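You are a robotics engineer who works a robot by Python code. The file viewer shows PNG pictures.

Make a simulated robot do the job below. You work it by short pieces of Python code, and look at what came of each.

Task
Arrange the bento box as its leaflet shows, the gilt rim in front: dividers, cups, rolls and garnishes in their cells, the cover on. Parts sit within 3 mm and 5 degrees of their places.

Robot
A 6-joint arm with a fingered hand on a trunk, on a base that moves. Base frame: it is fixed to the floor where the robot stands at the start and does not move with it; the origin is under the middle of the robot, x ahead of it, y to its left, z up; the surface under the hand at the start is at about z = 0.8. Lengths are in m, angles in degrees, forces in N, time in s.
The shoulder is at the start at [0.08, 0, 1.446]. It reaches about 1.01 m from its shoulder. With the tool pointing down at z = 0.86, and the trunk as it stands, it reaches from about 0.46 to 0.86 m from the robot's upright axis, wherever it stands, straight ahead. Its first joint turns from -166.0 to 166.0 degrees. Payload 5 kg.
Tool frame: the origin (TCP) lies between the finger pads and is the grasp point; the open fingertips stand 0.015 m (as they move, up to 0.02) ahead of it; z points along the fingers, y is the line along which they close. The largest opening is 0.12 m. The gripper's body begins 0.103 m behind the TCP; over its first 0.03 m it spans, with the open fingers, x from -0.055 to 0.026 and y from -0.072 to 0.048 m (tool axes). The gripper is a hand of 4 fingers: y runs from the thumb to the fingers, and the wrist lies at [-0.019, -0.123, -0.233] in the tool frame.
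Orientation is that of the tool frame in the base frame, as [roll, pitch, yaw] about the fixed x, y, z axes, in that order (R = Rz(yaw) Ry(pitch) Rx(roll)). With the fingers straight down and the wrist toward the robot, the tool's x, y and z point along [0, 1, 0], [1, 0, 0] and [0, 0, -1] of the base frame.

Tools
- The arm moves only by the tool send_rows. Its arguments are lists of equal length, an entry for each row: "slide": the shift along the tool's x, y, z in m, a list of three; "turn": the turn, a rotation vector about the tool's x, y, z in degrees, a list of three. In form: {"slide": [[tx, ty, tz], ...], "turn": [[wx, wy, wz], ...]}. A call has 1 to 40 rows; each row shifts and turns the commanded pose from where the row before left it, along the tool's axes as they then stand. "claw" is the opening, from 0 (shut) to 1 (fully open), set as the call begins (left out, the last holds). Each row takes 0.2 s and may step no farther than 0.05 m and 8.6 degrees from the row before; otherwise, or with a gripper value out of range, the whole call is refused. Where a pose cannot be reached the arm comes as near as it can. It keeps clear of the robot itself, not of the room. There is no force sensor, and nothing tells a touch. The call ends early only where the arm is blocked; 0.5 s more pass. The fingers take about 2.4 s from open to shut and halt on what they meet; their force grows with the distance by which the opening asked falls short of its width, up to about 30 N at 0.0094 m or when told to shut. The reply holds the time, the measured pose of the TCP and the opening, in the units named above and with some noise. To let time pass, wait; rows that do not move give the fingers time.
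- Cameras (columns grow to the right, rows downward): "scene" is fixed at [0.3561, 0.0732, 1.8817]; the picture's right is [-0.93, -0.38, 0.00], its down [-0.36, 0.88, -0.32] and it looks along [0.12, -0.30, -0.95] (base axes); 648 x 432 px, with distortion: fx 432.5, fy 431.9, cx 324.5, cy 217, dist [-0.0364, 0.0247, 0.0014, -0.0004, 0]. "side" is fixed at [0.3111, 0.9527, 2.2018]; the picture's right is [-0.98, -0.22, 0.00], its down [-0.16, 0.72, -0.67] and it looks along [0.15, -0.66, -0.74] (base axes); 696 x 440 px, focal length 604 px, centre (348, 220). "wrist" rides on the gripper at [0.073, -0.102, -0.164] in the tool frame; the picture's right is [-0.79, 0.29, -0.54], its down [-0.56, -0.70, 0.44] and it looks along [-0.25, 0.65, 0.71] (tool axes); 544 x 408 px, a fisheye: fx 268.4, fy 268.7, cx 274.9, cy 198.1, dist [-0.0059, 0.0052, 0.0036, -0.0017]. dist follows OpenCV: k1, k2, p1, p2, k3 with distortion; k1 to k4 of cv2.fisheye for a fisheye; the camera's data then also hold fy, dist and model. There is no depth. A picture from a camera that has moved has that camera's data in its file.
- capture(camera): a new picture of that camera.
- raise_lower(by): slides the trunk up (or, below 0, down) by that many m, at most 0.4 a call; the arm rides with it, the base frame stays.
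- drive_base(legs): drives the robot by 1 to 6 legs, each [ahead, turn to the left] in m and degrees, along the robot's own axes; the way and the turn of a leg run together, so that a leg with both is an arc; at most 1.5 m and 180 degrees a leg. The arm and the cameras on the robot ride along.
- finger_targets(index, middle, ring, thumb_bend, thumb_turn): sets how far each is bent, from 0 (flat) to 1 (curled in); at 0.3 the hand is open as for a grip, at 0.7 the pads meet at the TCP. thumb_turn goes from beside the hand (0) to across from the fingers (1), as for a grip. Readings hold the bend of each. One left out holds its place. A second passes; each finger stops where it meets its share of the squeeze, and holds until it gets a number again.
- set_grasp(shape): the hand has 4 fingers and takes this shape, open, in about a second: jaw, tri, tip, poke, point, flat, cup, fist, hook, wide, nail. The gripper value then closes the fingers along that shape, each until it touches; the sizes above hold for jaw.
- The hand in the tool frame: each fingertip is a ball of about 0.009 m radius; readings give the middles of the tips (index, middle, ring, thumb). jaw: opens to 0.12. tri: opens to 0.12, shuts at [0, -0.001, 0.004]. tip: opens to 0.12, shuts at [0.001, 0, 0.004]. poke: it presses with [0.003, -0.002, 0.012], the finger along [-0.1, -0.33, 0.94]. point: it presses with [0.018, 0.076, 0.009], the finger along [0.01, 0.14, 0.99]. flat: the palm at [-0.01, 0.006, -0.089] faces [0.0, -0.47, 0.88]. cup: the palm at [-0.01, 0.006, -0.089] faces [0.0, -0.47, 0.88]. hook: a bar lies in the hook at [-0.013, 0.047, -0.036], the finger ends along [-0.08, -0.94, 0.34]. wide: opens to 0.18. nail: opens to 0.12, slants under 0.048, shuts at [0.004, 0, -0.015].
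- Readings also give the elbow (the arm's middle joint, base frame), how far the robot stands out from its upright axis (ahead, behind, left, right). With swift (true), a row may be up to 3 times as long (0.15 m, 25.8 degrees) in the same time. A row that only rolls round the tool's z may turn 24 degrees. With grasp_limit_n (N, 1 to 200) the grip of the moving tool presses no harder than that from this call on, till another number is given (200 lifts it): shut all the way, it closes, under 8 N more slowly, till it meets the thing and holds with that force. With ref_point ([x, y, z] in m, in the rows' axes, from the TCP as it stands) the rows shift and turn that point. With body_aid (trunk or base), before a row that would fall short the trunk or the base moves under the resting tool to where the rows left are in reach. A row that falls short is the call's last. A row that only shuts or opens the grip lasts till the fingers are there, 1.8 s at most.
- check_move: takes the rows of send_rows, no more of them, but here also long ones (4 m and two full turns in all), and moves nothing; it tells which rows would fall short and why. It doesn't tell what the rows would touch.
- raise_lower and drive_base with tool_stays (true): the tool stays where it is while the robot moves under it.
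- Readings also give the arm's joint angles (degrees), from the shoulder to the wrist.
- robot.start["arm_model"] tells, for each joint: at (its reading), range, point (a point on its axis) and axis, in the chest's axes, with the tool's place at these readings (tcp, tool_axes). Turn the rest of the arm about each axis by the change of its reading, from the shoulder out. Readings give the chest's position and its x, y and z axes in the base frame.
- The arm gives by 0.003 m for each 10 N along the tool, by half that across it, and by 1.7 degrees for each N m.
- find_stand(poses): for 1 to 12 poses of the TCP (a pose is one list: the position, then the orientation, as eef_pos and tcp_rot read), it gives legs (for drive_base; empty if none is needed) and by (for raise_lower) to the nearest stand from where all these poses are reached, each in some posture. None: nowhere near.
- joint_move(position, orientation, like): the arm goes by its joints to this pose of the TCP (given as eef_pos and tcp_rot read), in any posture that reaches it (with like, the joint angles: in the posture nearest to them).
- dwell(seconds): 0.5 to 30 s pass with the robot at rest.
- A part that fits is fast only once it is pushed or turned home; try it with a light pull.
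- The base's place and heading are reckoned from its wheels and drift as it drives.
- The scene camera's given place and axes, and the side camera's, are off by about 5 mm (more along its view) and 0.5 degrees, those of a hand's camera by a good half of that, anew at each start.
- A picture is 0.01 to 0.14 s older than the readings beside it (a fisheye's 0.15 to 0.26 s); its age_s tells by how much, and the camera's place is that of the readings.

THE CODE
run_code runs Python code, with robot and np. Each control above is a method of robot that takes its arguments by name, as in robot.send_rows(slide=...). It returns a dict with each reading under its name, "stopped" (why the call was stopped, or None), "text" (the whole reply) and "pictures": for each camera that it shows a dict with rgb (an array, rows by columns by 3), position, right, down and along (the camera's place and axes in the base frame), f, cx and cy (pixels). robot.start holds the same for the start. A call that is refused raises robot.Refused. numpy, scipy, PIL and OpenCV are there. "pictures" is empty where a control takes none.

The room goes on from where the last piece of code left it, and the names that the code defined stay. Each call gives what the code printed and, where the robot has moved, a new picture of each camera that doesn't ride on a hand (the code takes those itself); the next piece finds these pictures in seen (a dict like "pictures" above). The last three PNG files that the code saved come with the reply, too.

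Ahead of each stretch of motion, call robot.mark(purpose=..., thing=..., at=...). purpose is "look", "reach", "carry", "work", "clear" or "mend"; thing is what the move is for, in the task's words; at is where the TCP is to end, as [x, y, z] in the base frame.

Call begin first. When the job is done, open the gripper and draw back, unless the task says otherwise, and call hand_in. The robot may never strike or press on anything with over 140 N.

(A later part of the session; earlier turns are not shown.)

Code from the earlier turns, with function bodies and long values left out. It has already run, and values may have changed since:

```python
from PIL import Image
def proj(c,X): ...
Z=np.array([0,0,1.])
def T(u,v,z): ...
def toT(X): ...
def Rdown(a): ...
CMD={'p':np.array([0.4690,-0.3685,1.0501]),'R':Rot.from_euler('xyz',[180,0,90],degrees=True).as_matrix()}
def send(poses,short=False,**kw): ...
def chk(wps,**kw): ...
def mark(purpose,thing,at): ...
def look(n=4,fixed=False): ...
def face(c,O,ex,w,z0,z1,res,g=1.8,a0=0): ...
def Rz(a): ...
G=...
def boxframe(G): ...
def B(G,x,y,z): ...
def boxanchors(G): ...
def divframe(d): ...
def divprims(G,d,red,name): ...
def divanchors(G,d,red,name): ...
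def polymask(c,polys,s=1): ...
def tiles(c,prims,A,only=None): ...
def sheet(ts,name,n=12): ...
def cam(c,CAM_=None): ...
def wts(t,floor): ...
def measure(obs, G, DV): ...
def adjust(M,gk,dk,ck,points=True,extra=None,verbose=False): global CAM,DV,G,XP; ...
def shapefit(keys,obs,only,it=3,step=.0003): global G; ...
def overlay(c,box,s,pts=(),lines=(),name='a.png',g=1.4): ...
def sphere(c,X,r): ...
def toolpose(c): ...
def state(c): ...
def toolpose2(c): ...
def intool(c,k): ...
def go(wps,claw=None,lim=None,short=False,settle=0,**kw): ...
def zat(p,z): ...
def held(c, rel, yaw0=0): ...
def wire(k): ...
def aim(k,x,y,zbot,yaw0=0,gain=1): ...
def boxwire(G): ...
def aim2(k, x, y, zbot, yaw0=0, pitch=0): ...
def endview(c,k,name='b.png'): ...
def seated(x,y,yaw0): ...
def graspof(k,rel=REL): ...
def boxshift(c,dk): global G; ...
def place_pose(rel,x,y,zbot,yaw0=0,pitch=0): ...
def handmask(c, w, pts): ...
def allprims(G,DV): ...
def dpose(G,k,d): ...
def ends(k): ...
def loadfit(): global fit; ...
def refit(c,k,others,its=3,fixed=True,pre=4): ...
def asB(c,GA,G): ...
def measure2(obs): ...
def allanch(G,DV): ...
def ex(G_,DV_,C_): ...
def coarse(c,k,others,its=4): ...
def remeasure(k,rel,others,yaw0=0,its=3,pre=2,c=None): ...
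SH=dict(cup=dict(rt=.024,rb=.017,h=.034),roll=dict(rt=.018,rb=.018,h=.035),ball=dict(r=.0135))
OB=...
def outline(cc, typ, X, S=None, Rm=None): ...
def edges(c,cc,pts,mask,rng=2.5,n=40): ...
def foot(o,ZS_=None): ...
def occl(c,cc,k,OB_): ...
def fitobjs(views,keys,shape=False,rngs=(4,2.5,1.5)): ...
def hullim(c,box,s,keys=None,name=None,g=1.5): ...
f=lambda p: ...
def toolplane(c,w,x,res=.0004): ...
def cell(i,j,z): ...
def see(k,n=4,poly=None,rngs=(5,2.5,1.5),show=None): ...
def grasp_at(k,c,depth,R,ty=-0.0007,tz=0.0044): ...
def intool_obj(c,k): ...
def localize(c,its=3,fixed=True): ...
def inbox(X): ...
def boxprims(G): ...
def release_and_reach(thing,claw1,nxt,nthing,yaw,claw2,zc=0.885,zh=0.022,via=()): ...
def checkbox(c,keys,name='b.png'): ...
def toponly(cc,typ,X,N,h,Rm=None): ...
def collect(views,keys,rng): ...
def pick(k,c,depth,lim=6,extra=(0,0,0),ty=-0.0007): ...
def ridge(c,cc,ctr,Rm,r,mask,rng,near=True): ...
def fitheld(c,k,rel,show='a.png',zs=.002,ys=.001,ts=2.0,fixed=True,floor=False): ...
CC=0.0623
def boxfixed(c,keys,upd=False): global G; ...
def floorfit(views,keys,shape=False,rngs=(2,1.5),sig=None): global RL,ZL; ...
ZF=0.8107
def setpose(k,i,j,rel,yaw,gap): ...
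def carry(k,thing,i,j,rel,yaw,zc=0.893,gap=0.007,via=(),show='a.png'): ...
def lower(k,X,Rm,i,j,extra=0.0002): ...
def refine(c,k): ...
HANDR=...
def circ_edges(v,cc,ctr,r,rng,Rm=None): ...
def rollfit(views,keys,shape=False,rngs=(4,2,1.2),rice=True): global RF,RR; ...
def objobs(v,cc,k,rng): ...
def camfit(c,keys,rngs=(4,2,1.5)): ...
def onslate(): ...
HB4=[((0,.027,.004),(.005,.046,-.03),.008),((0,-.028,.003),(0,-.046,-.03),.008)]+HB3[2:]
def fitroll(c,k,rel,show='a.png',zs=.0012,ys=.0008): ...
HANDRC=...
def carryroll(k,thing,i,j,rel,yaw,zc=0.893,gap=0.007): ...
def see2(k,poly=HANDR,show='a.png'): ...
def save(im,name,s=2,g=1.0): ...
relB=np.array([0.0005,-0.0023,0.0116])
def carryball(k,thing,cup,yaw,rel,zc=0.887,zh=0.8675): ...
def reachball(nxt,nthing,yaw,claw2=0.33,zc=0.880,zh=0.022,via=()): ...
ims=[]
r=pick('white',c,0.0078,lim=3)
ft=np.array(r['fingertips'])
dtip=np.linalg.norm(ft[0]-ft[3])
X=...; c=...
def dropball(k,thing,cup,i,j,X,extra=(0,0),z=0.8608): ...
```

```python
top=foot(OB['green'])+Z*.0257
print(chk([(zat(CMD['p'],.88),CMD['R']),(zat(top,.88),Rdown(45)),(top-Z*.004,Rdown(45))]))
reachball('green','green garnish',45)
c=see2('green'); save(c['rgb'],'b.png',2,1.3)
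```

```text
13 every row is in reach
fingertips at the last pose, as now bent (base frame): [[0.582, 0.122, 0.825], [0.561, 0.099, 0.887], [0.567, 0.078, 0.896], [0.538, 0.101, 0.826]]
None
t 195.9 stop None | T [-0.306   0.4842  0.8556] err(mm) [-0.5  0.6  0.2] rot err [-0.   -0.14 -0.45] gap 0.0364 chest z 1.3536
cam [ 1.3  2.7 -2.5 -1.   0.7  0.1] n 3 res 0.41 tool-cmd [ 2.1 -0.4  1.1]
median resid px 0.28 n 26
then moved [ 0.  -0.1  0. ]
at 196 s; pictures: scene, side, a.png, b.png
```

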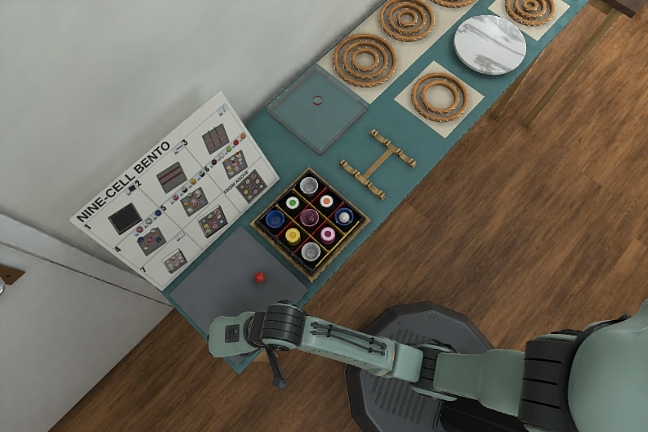

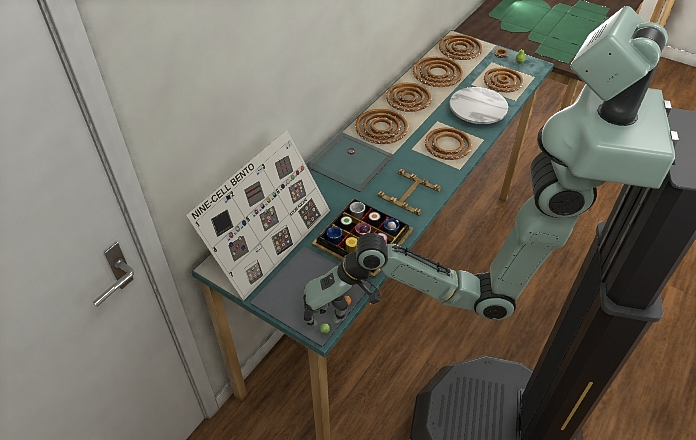

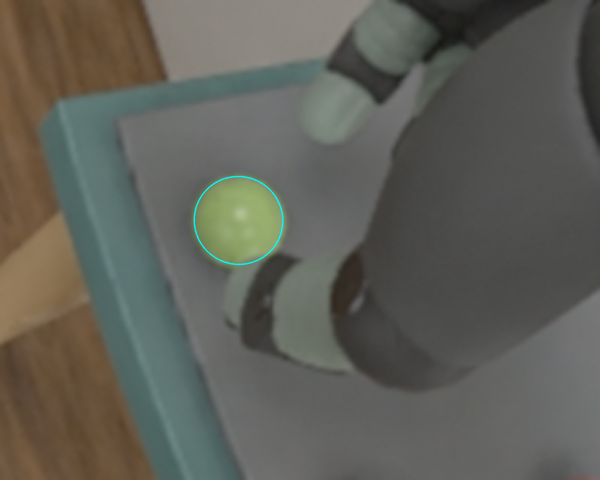

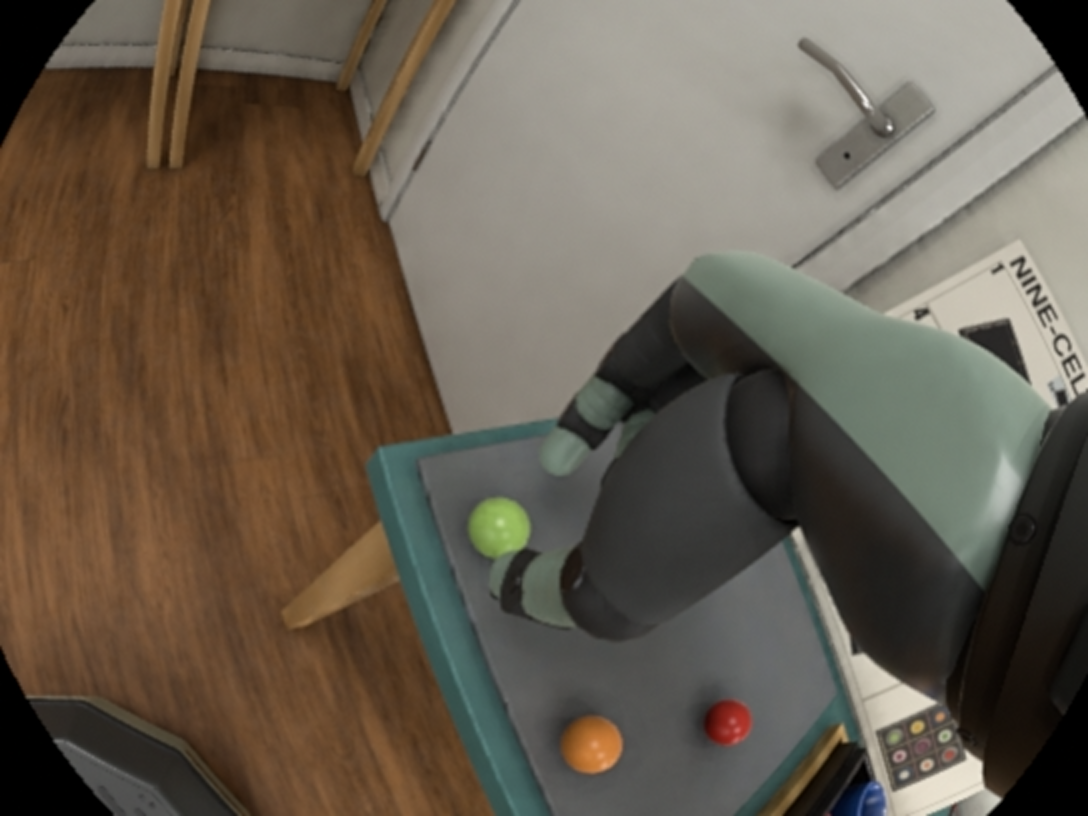

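```python
cG=c
r=pick('green',c,0.0082,lim=3)
ft=np.array(r['fingertips']); dtip=np.linalg.norm(ft[0]-ft[3]); print('tip distance',dtip)
if 0.033<dtip<0.044:
    c,X=carryball('green','green garnish','cupW2',45,relB); save(c['rgb'],'b.png',2,1.3)
```

```text
t 197.1 stop None | T [-0.3077  0.4842  0.8306] err(mm) [ 0.4 -0.2  1.6] rot err [-0.   -0.14 -0.45] gap 0.0364 chest z 1.3536
t 198.6 stop None | T [-0.3077  0.4843  0.8307] err(mm) [ 0.4 -0.1  1.7] rot err [ 0.07 -0.07 -0.45] gap 0.0163 chest z 1.3536
   tips [[0.002, 0.0172, 0.0058], [-0.0108, -0.0036, -0.0616], [-0.0336, -0.0082, -0.0706], [0.0002, -0.0204, 0.0037]] q [-7.1, 2.6, 0.0, 113.1, 10.0, -80.0, -15.0]
tip distance 0.03770159147834479
t 201.7 stop None | T [-0.0305  0.5191  0.8674] err(mm) [ 1.4 -0.4 -0.1] rot err [-0.07  0.07  0.22] gap 0.0158 chest z 1.3536
   tips [[0.002, 0.0172, 0.0058], [-0.0104, -0.0039, -0.0627], [-0.0331, -0.007, -0.0717], [0.0009, -0.0193, 0.0044]] q [35.9, 5.1, 0.0, 116.8, 31.7, -99.4, -47.8]
box [0.0316, 0.5787, -0.4607] cam [ 0.  -0.4 -0.6 -1.  -0.3 -0.3] rms 0.54 26
green foot in box (mm) [-60.3 -62.1 844.8] top [-60.3 -62.1] tilt [0. 0.] top in tool [ 0.1 -1.9  9.1] n [22, 6, 12] [] res 0.35
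at 202 s; pictures: scene, side, a.png, b.png
```

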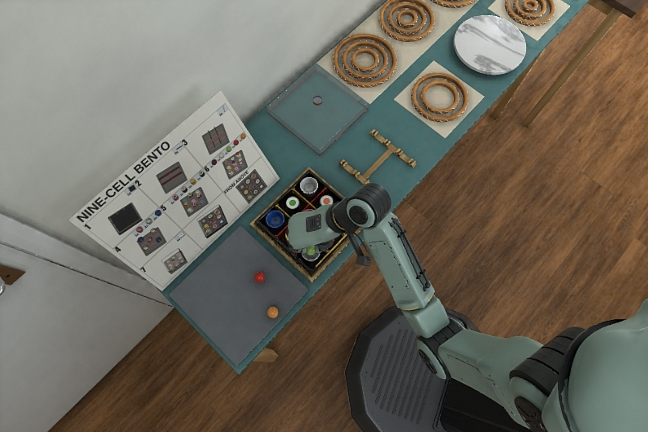

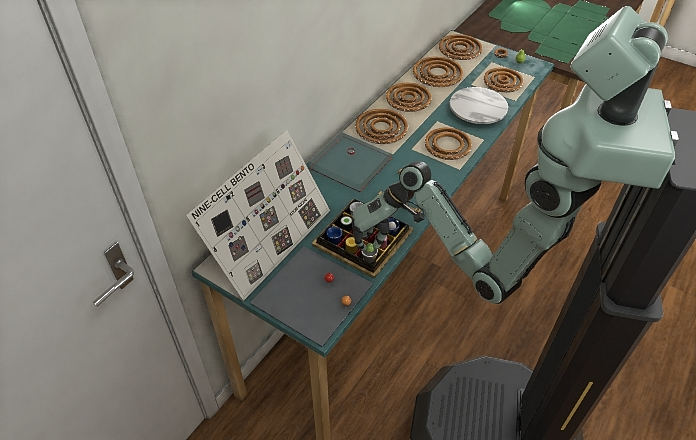

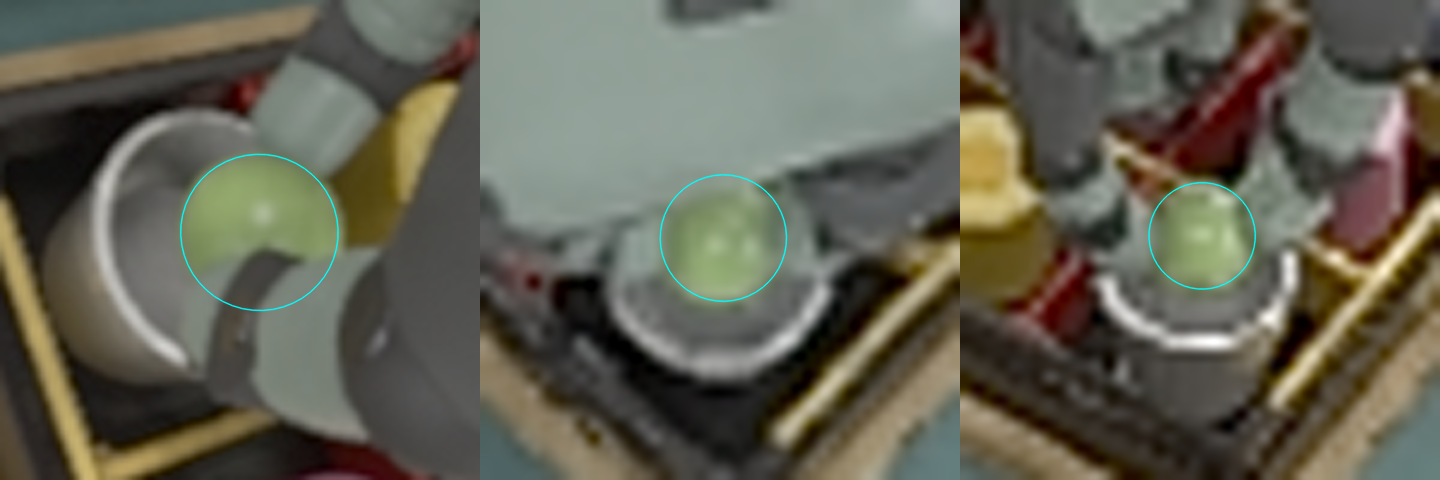

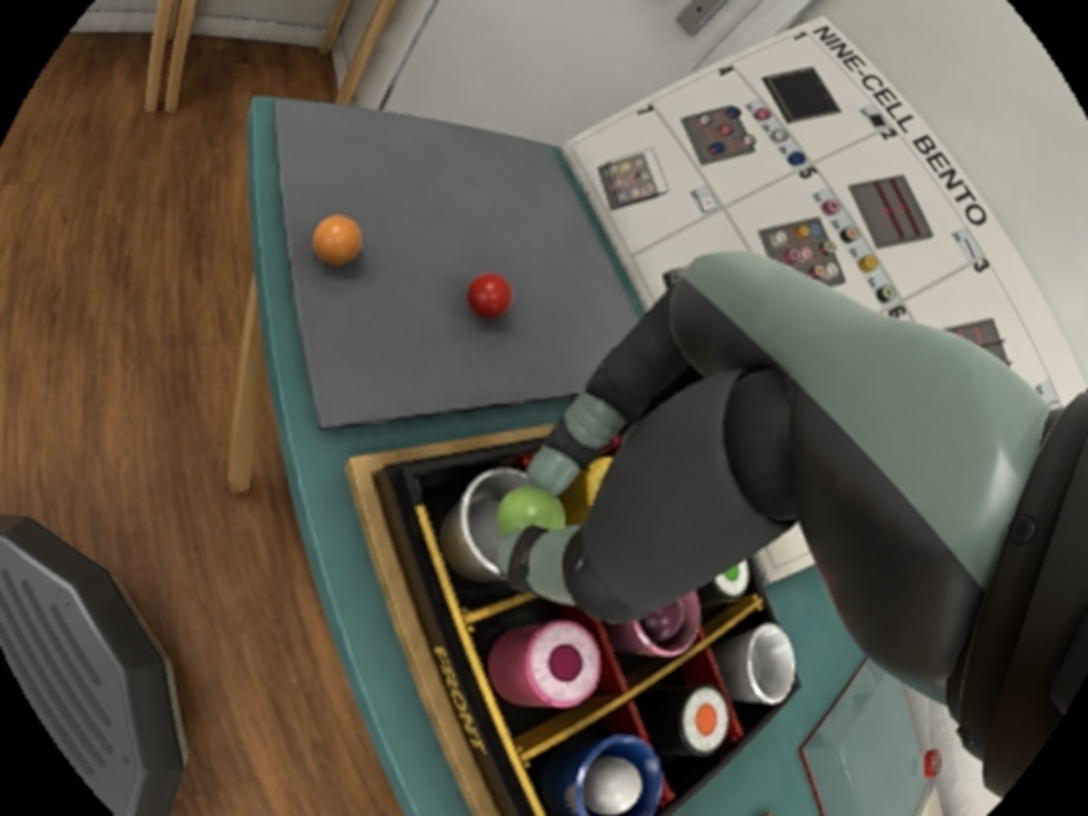

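```python
cGh=c
cGr=dropball('green','green garnish','cupW2',-1,-1,X,(.0003,0))
```

```text
move [-1.4  0.2 -6.7]
t 202.5 stop None | T [-0.0311  0.5193  0.8608] err(mm) [ 2.2 -0.3  0. ] rot err [-0.   -0.    0.22] gap 0.0158 chest z 1.3536
t 204.0 stop None | T [-0.0312  0.5184  0.8599] err(mm) [ 2.1 -1.2 -0.9] rot err [-0.07  0.07  0.22] gap 0.0271 chest z 1.3536
box [0.0314, 0.5786, -0.4837] cam [-0.7  0.7  1.1 -1.9 -0.5  0.1] rms 0.69 23
at 204 s; pictures: scene, side, a.png
```

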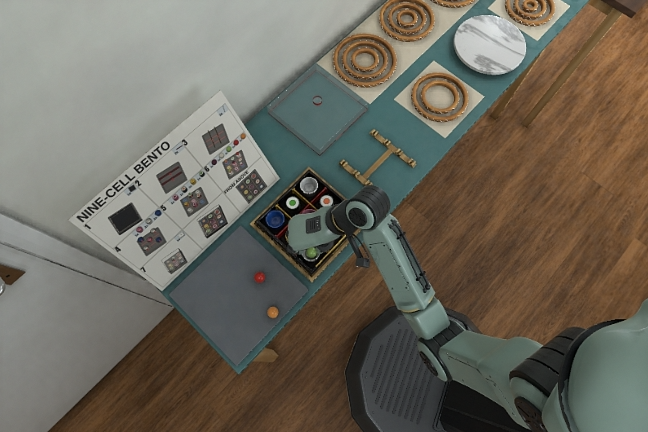

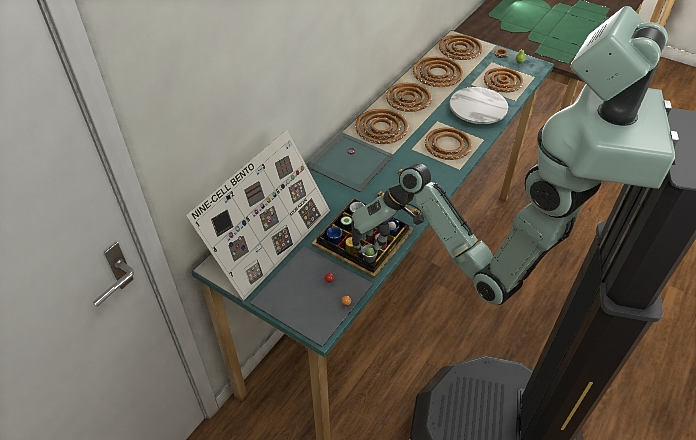

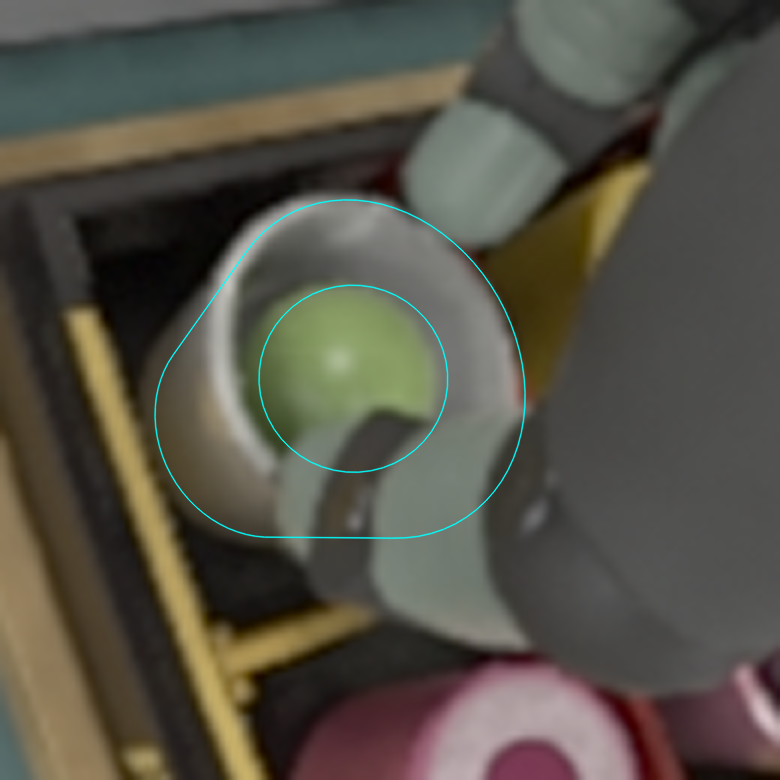

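```python
reachball('red','red garnish',45)
c=see2('red'); save(c['rgb'],'b.png',2,1.3)
```

```text
t 206.2 stop None | T [-0.1596  0.5698  0.8558] err(mm) [ 0.6 -0.8  0.4] rot err [-0.07 -0.07 -0.35] gap 0.0355 chest z 1.3536
cam [ 1.8  2.8 -0.  -0.4  0.5 -0. ] n 2 res 0.48 tool-cmd [ 1.8 -0.7 -0.5]
median resid px 0.05 n 27
then moved [-0.3 -0.2  0. ]
at 206 s; pictures: scene, side, a.png, b.png
```

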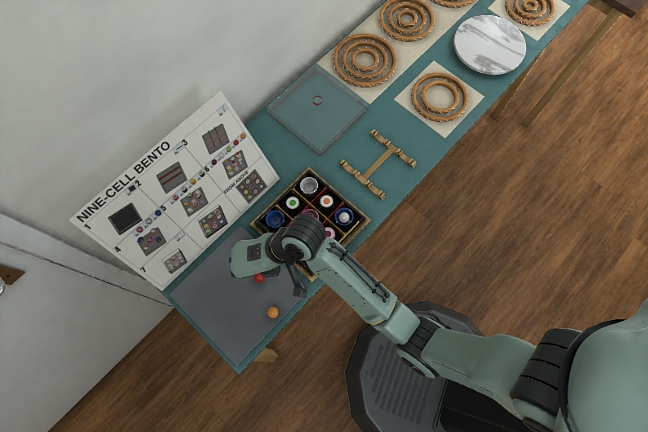

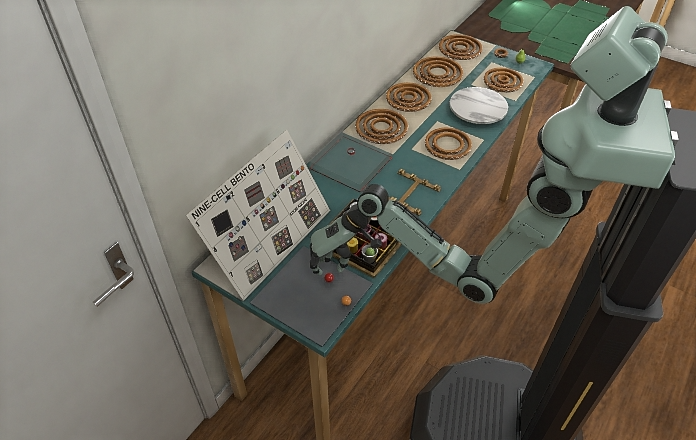

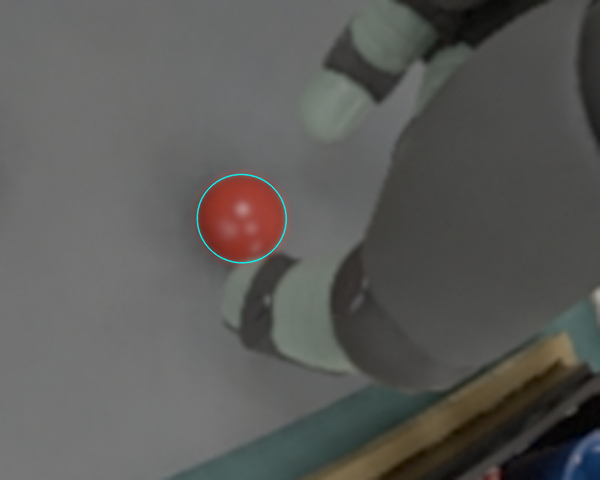

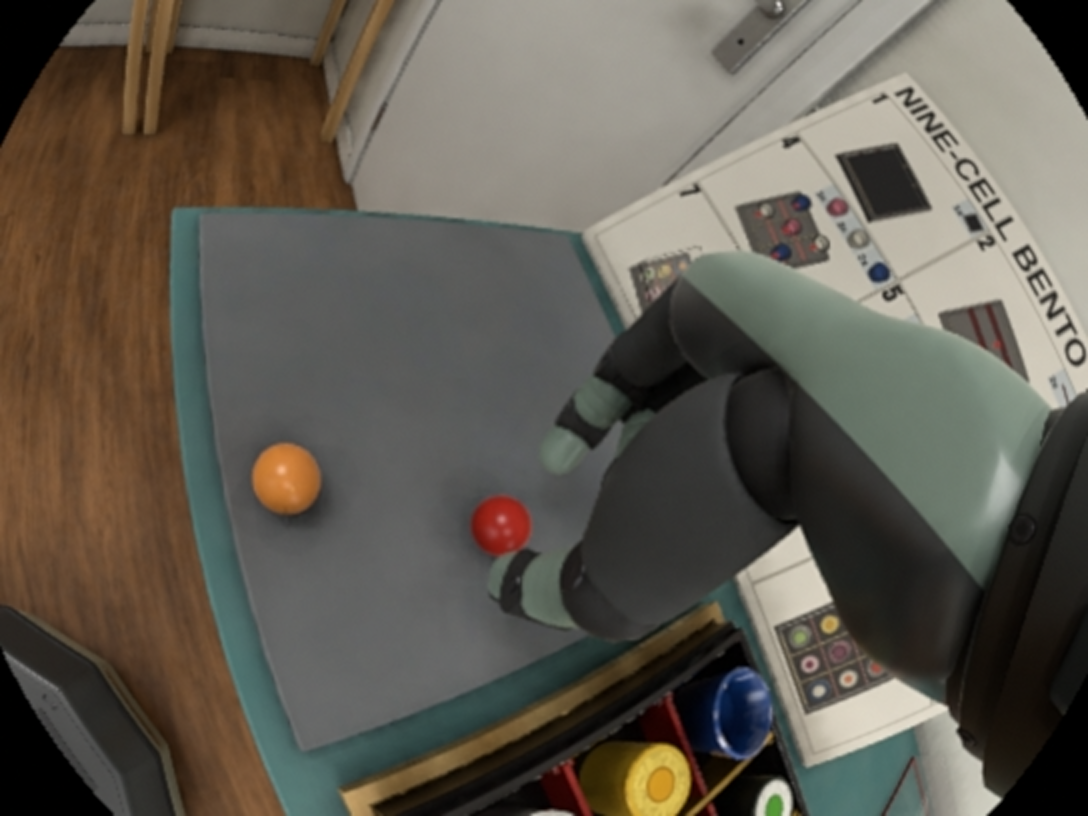

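```python
r=pick('red',c,0.0087,lim=3)
ft=np.array(r['fingertips']); dtip=np.linalg.norm(ft[0]-ft[3]); print('tip distance',dtip)
if 0.033<dtip<0.044:
    c,X=carryball('red','red garnish','cupW1',45,relB); save(c['rgb'],'b.png',2,1.3)
```

```text
t 207.6 stop None | T [-0.1614  0.5703  0.8281] err(mm) [ 1.5 -1.3 -1.2] rot err [-0.14  0.   -0.35] gap 0.0355 chest z 1.3536
t 208.9 stop None | T [-0.1615  0.5704  0.8282] err(mm) [ 1.3 -1.2 -1.1] rot err [-0.   -0.   -0.35] gap 0.0171 chest z 1.3536
   tips [[0.0009, 0.0168, 0.0046], [-0.0107, -0.0044, -0.06], [-0.0328, -0.0083, -0.0693], [-0.0001, -0.021, 0.0033]] q [16.6, 8.4, 0.0, 105.9, 22.9, -84.8, -36.1]
tip distance 0.03783556527924487
t 212.1 stop None | T [0.0955 0.6419 0.8674] err(mm) [ 1.8 -1.7 -0.1] rot err [-0.07  0.07  0.13] gap 0.0157 chest z 1.3536
   tips [[0.0021, 0.0171, 0.0049], [-0.011, -0.0036, -0.0619], [-0.0327, -0.0072, -0.0707], [-0.0001, -0.021, 0.0033]] q [45.5, 25.9, 0.0, 86.6, 34.4, -96.2, -60.1]
box [0.0315, 0.5786, -0.4451] cam [-0.  -0.7  0.2  0.4 -0.1  1. ] rms 0.89 53
red foot in box (mm) [ 64.6  60.8 845.7] top [64.6 60.8] tilt [0. 0.] top in tool [ 0.2 -2.2  8.2] n [23, 10, 10] [] res 0.33
at 212 s; pictures: scene, side, a.png, b.png
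```

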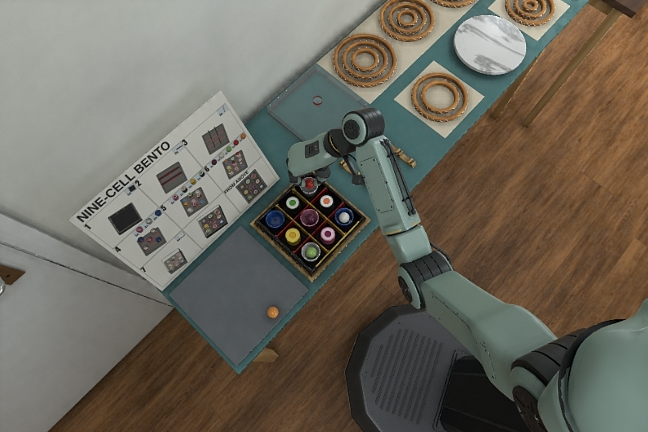

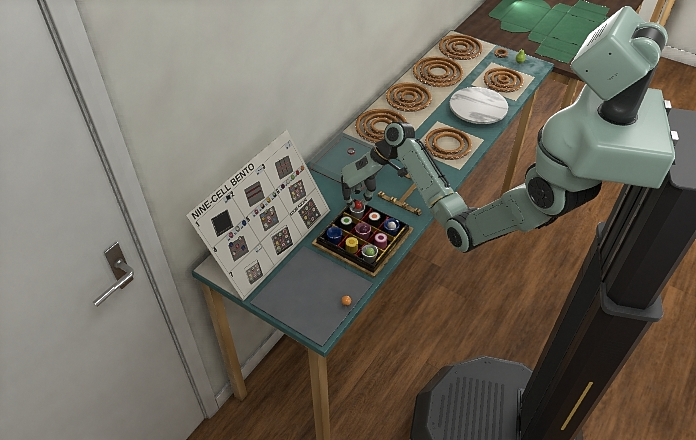

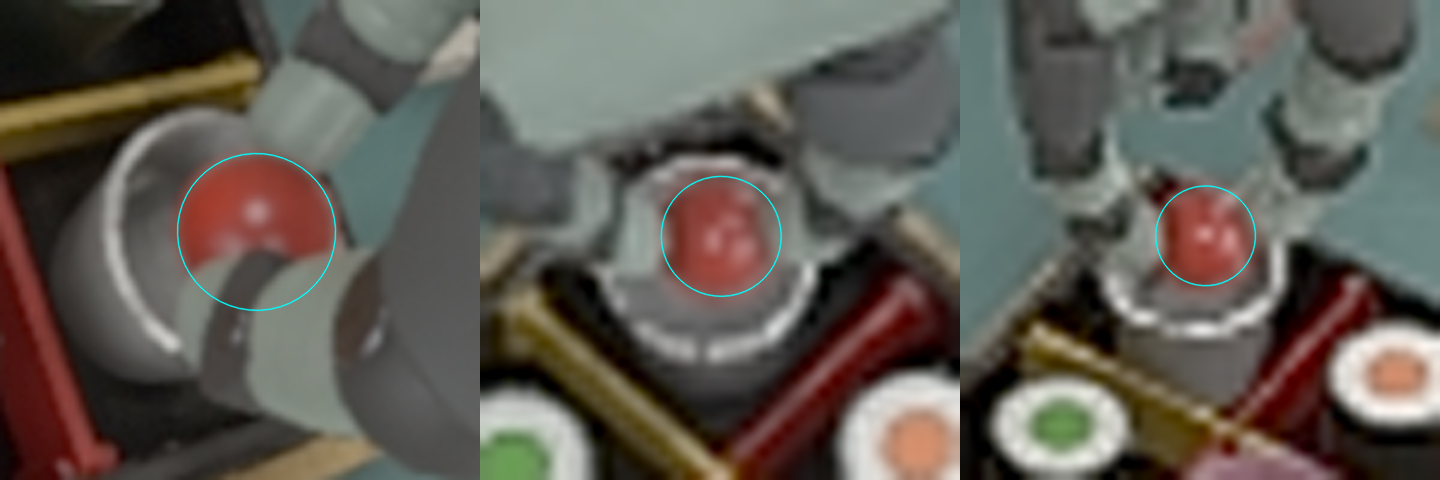

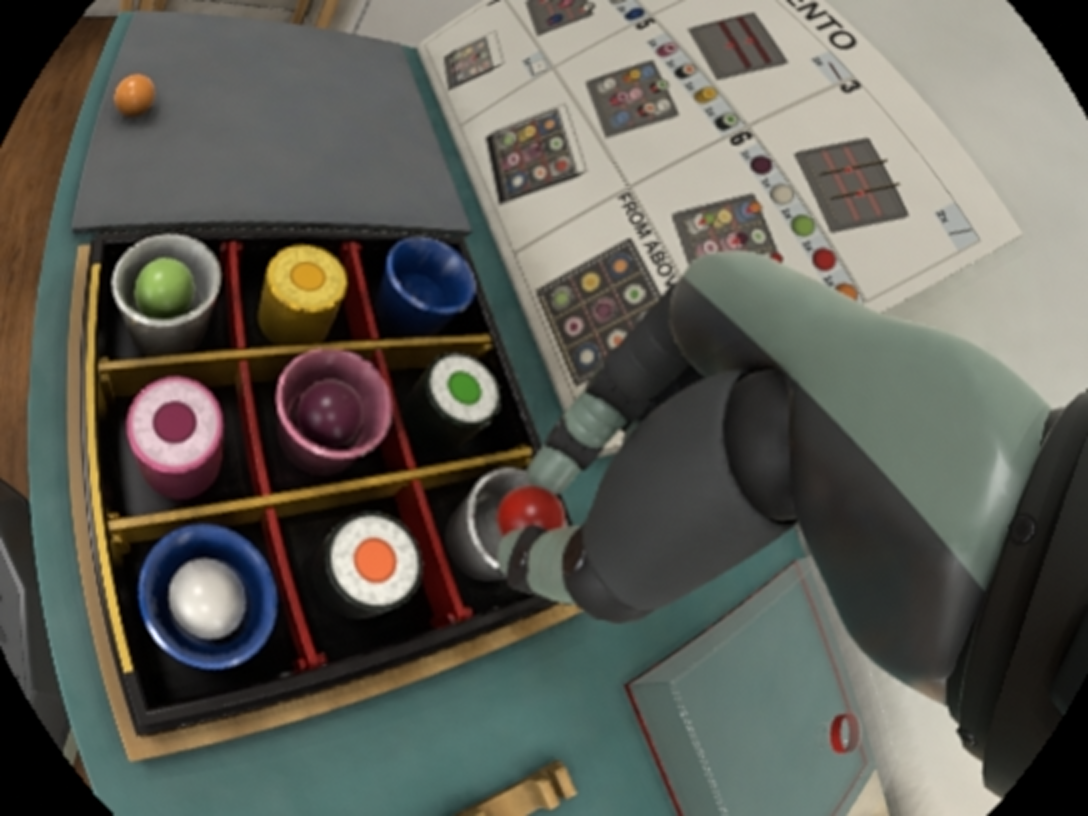

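```python
cRh=c
cRe=dropball('red','red garnish','cupW1',1,1,X,(0,0),z=0.8602)
```

```text
move [-1.8  2.2 -7.3]
t 213.1 stop None | T [0.0928 0.6451 0.8605] err(mm) [ 1.  -0.7  0.3] rot err [-0.07  0.07  0.13] gap 0.0157 chest z 1.3536
t 214.4 stop None | T [0.0928 0.6449 0.8606] err(mm) [ 0.9 -0.9  0.4] rot err [-0.   -0.    0.13] gap 0.0262 chest z 1.3536
box [0.0314, 0.5786, -0.5083] cam [ 0.2 -0.2  1.5  0.   0.2  0.3] rms 0.88 51
at 214 s; pictures: scene, side, a.png
```

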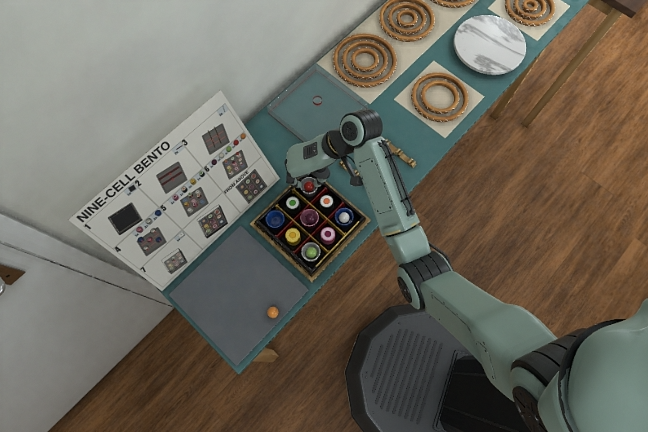

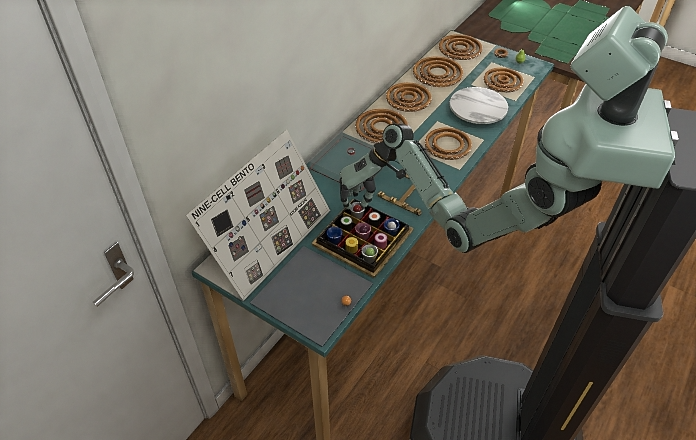

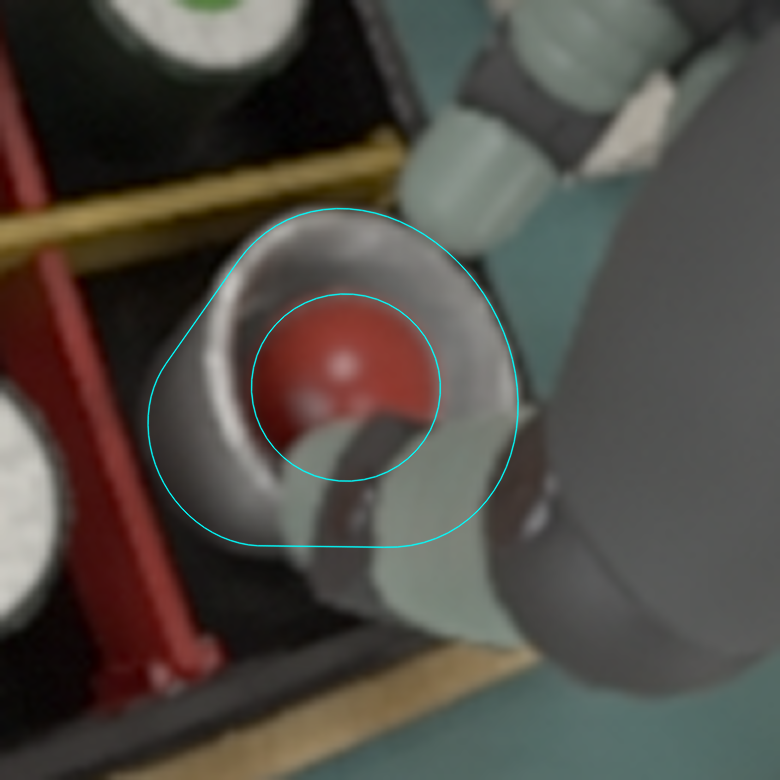

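```python
reachball('orange','orange garnish',45)
c=look(6,True); c['mask']=polymask(c,[HANDR]); print(onslate())
try: camfit(c,onslate())
except Exception as e: print(e)
fitobjs([c],['orange'],False,(2,1.5)); print(OB['orange'])
hullim(c,(170,190,370,350),3,['orange'],'a.png'); save(c['rgb'],'b.png',2,1.3)
print(np.round(toT(grasp_at('orange',c,0.008,CMD['R'])-CMD['p'])*1000,1))
```

```text
t 217.3 stop None | T [-0.199   0.4854  0.8567] err(mm) [-0.4 -0.5  1.3] rot err [-0.07 -0.07 -0.35] gap 0.0386 chest z 1.3536
['orange']
cam [ 2.   4.   0.4 -0.3  0.3 -0.1] n 1 res 0.33 tool-cmd [ 1.6  0.5 -0.5]
median resid px 0.19 n 27
['ball', np.float64(-0.1988031063269619), np.float64(0.48594626004121644), 'slate']
[ -2.3   0.  -25.4]
at 217 s; pictures: scene, side, a.png, b.png
```

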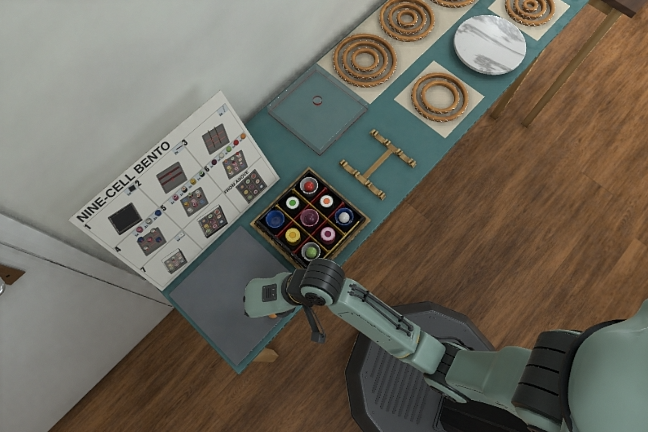

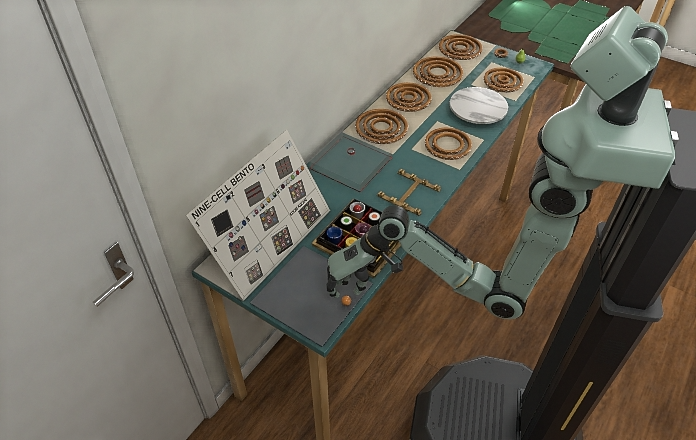

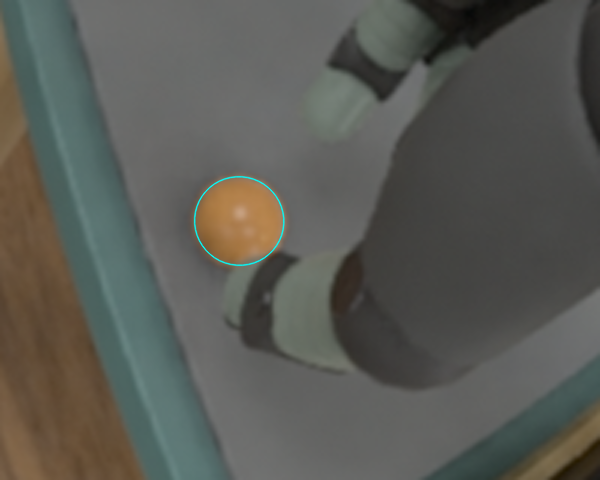

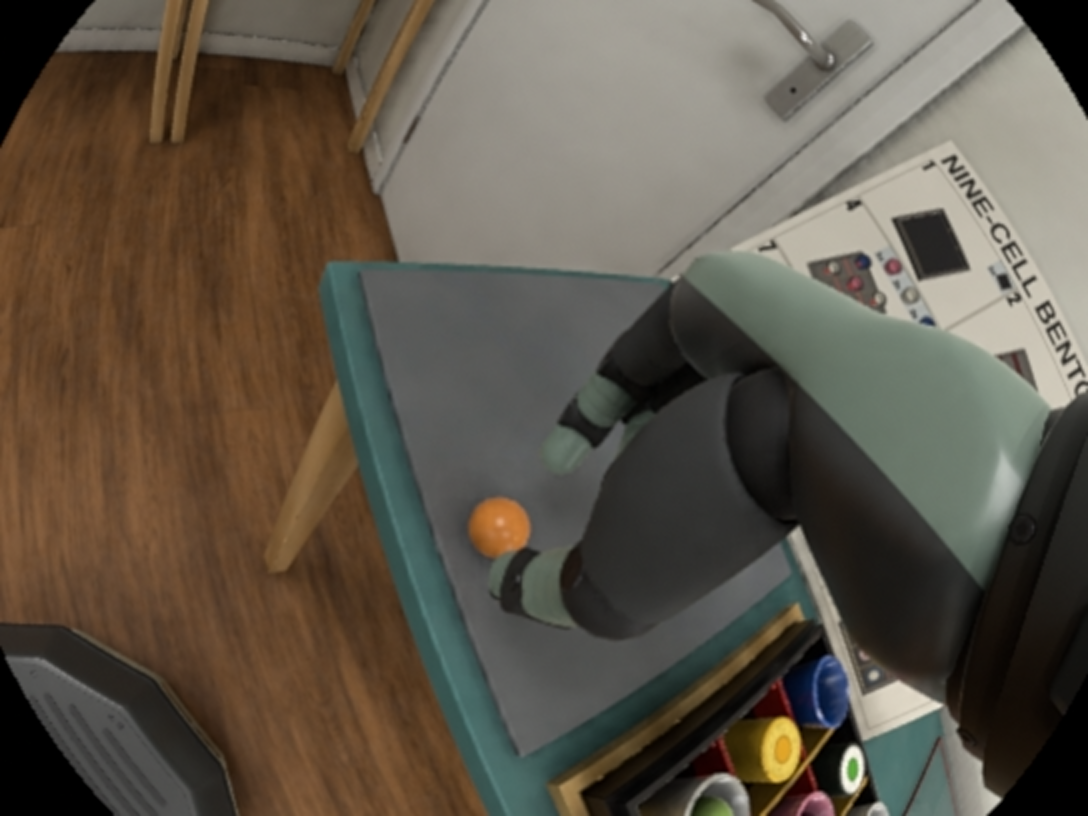

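```python
cO=c
r=pick('orange',c,0.0090,lim=3,extra=(-.0002,.0005,0))
ft=np.array(r['fingertips']); dtip=np.linalg.norm(ft[0]-ft[3]); print('tip distance',dtip)
if 0.033<dtip<0.044:
    c,X=carryball('orange','orange garnish','cupB1',45,np.array([0.0003,-0.002,0.0095])); save(c['rgb'],'b.png',2,1.3)
```

```text
t 218.7 stop None | T [-0.2025  0.4858  0.83  ] err(mm) [-1.4 -0.7  1. ] rot err [-0.   -0.   -0.35] gap 0.0386 chest z 1.3536
t 220.2 stop None | T [-0.2025  0.4857  0.8301] err(mm) [-1.5 -0.8  1.1] rot err [-0.   -0.   -0.35] gap 0.0172 chest z 1.3536
   tips [[0.0017, 0.0192, 0.0055], [-0.0109, -0.0047, -0.0603], [-0.0331, -0.008, -0.0698], [-0.0003, -0.0187, 0.0036]] q [9.0, -2.2, 0.0, 118.4, 19.0, -84.1, -29.0]
tip distance 0.03800026315698354
t 223.1 stop None | T [-0.0317  0.6421  0.8672] err(mm) [-0.2 -1.9 -0.3] rot err [-0.14  0.    0.15] gap 0.0168 chest z 1.3536
   tips [[0.0017, 0.0192, 0.0055], [-0.0114, -0.0043, -0.0627], [-0.033, -0.0069, -0.0711], [-0.0003, -0.0187, 0.0036]] q [32.2, 20.8, 0.0, 94.8, 29.9, -92.4, -48.2]
box [0.0312, 0.5789, -0.4297] cam [ 0.2 -0.3 -1.3 -0.3  1.9 -0.8] rms 0.79 38
orange foot in box (mm) [-63.9  62.  847.9] top [-63.9  62. ] tilt [0. 0.] top in tool [ 0.8 -0.4  7.3] n [23, 12, 12] [] res 0.31
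at 223 s; pictures: scene, side, a.png, b.png
```

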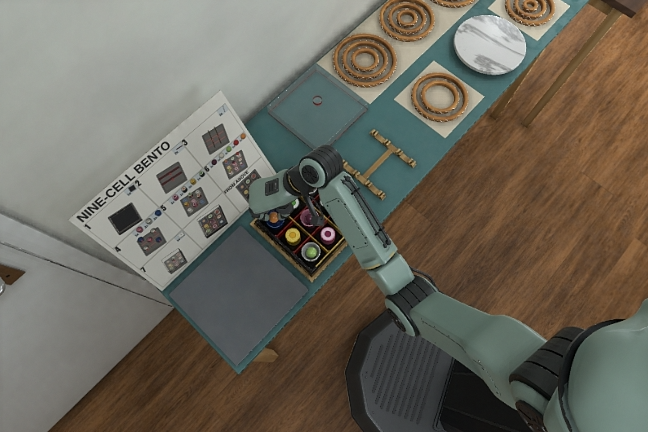

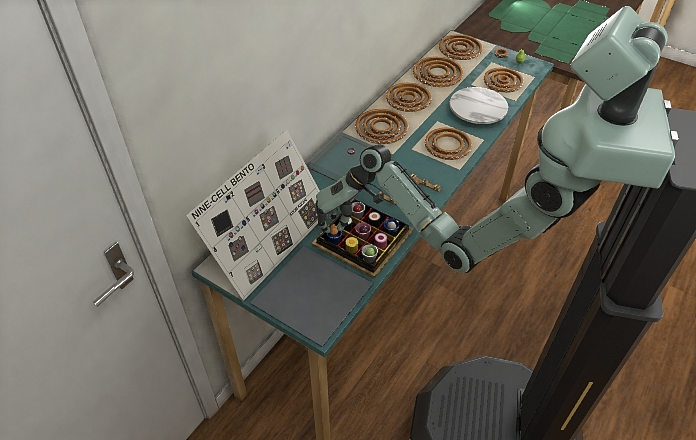

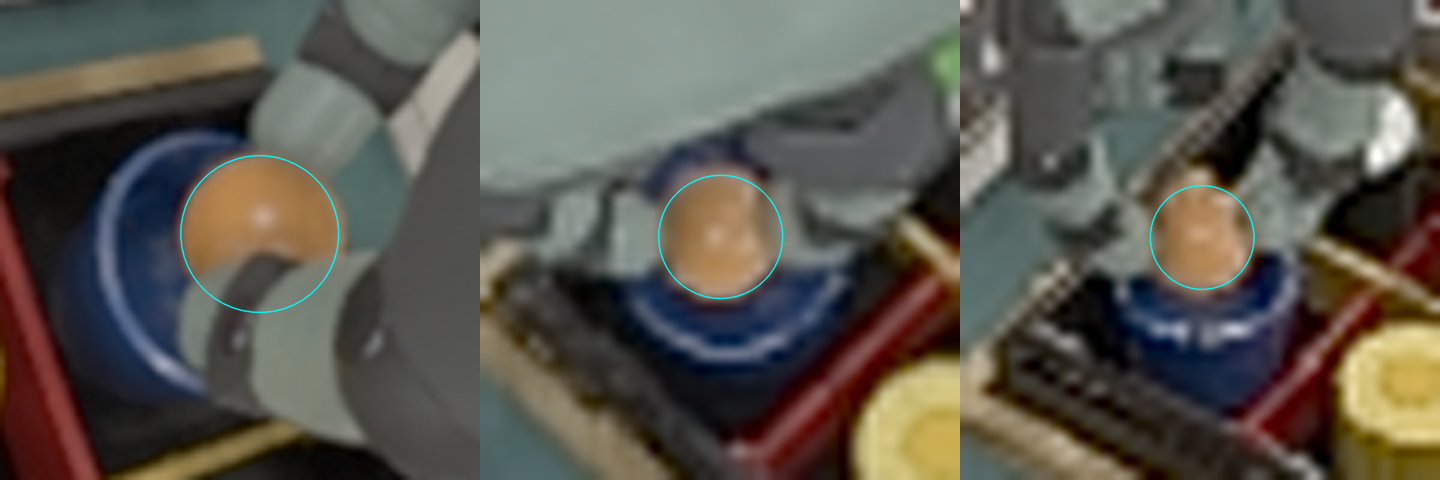

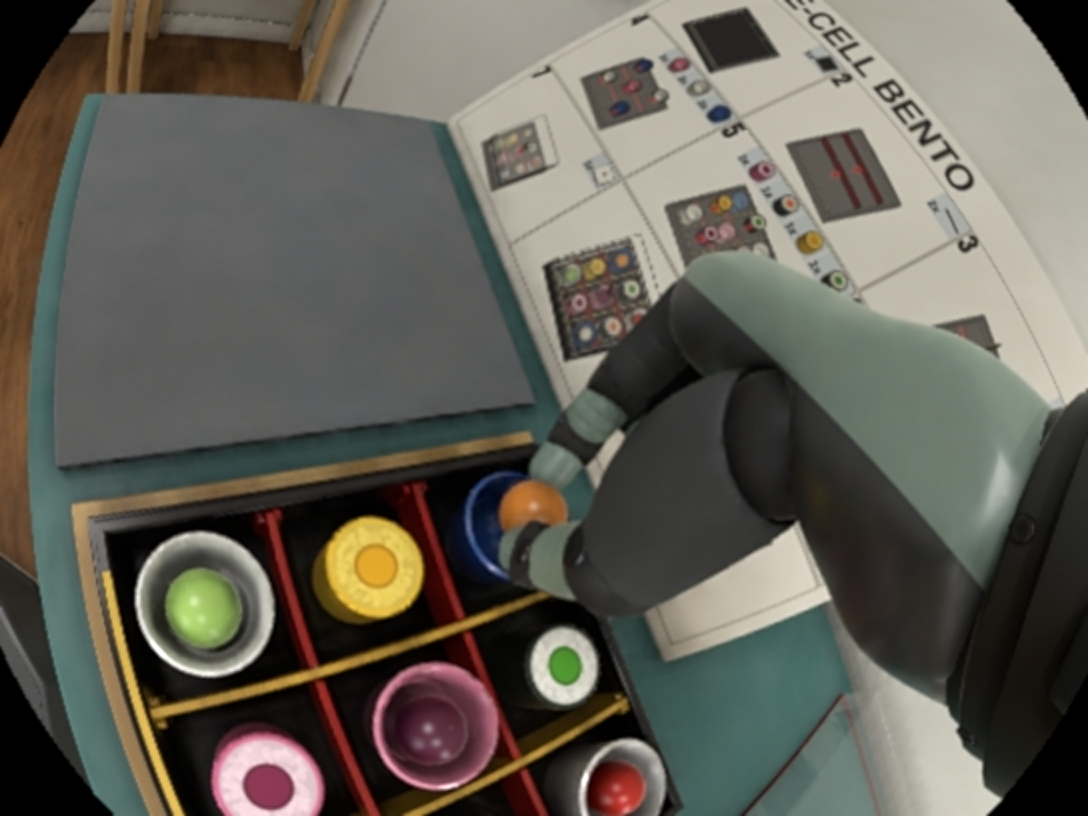

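```python
cOh=c
cOr=dropball('orange','orange garnish','cupB1',-1,1,X,(0,0),z=0.8604)
```

```text
move [ 1.8  0.6 -7.1]
t 224.1 stop None | T [-0.0297  0.644   0.861 ] err(mm) [-0.1 -0.6  0.6] rot err [-0.   -0.    0.15] gap 0.0163 chest z 1.3536
t 225.5 stop None | T [-0.0298  0.6438  0.861 ] err(mm) [-0.1 -0.7  0.6] rot err [-0.   -0.    0.15] gap 0.0295 chest z 1.3536
box [0.0314, 0.5788, -0.3953] cam [-0.8 -1.  -1.6 -0.3  0.7 -0. ] rms 0.9 37
at 226 s; pictures: scene, side, a.png
```

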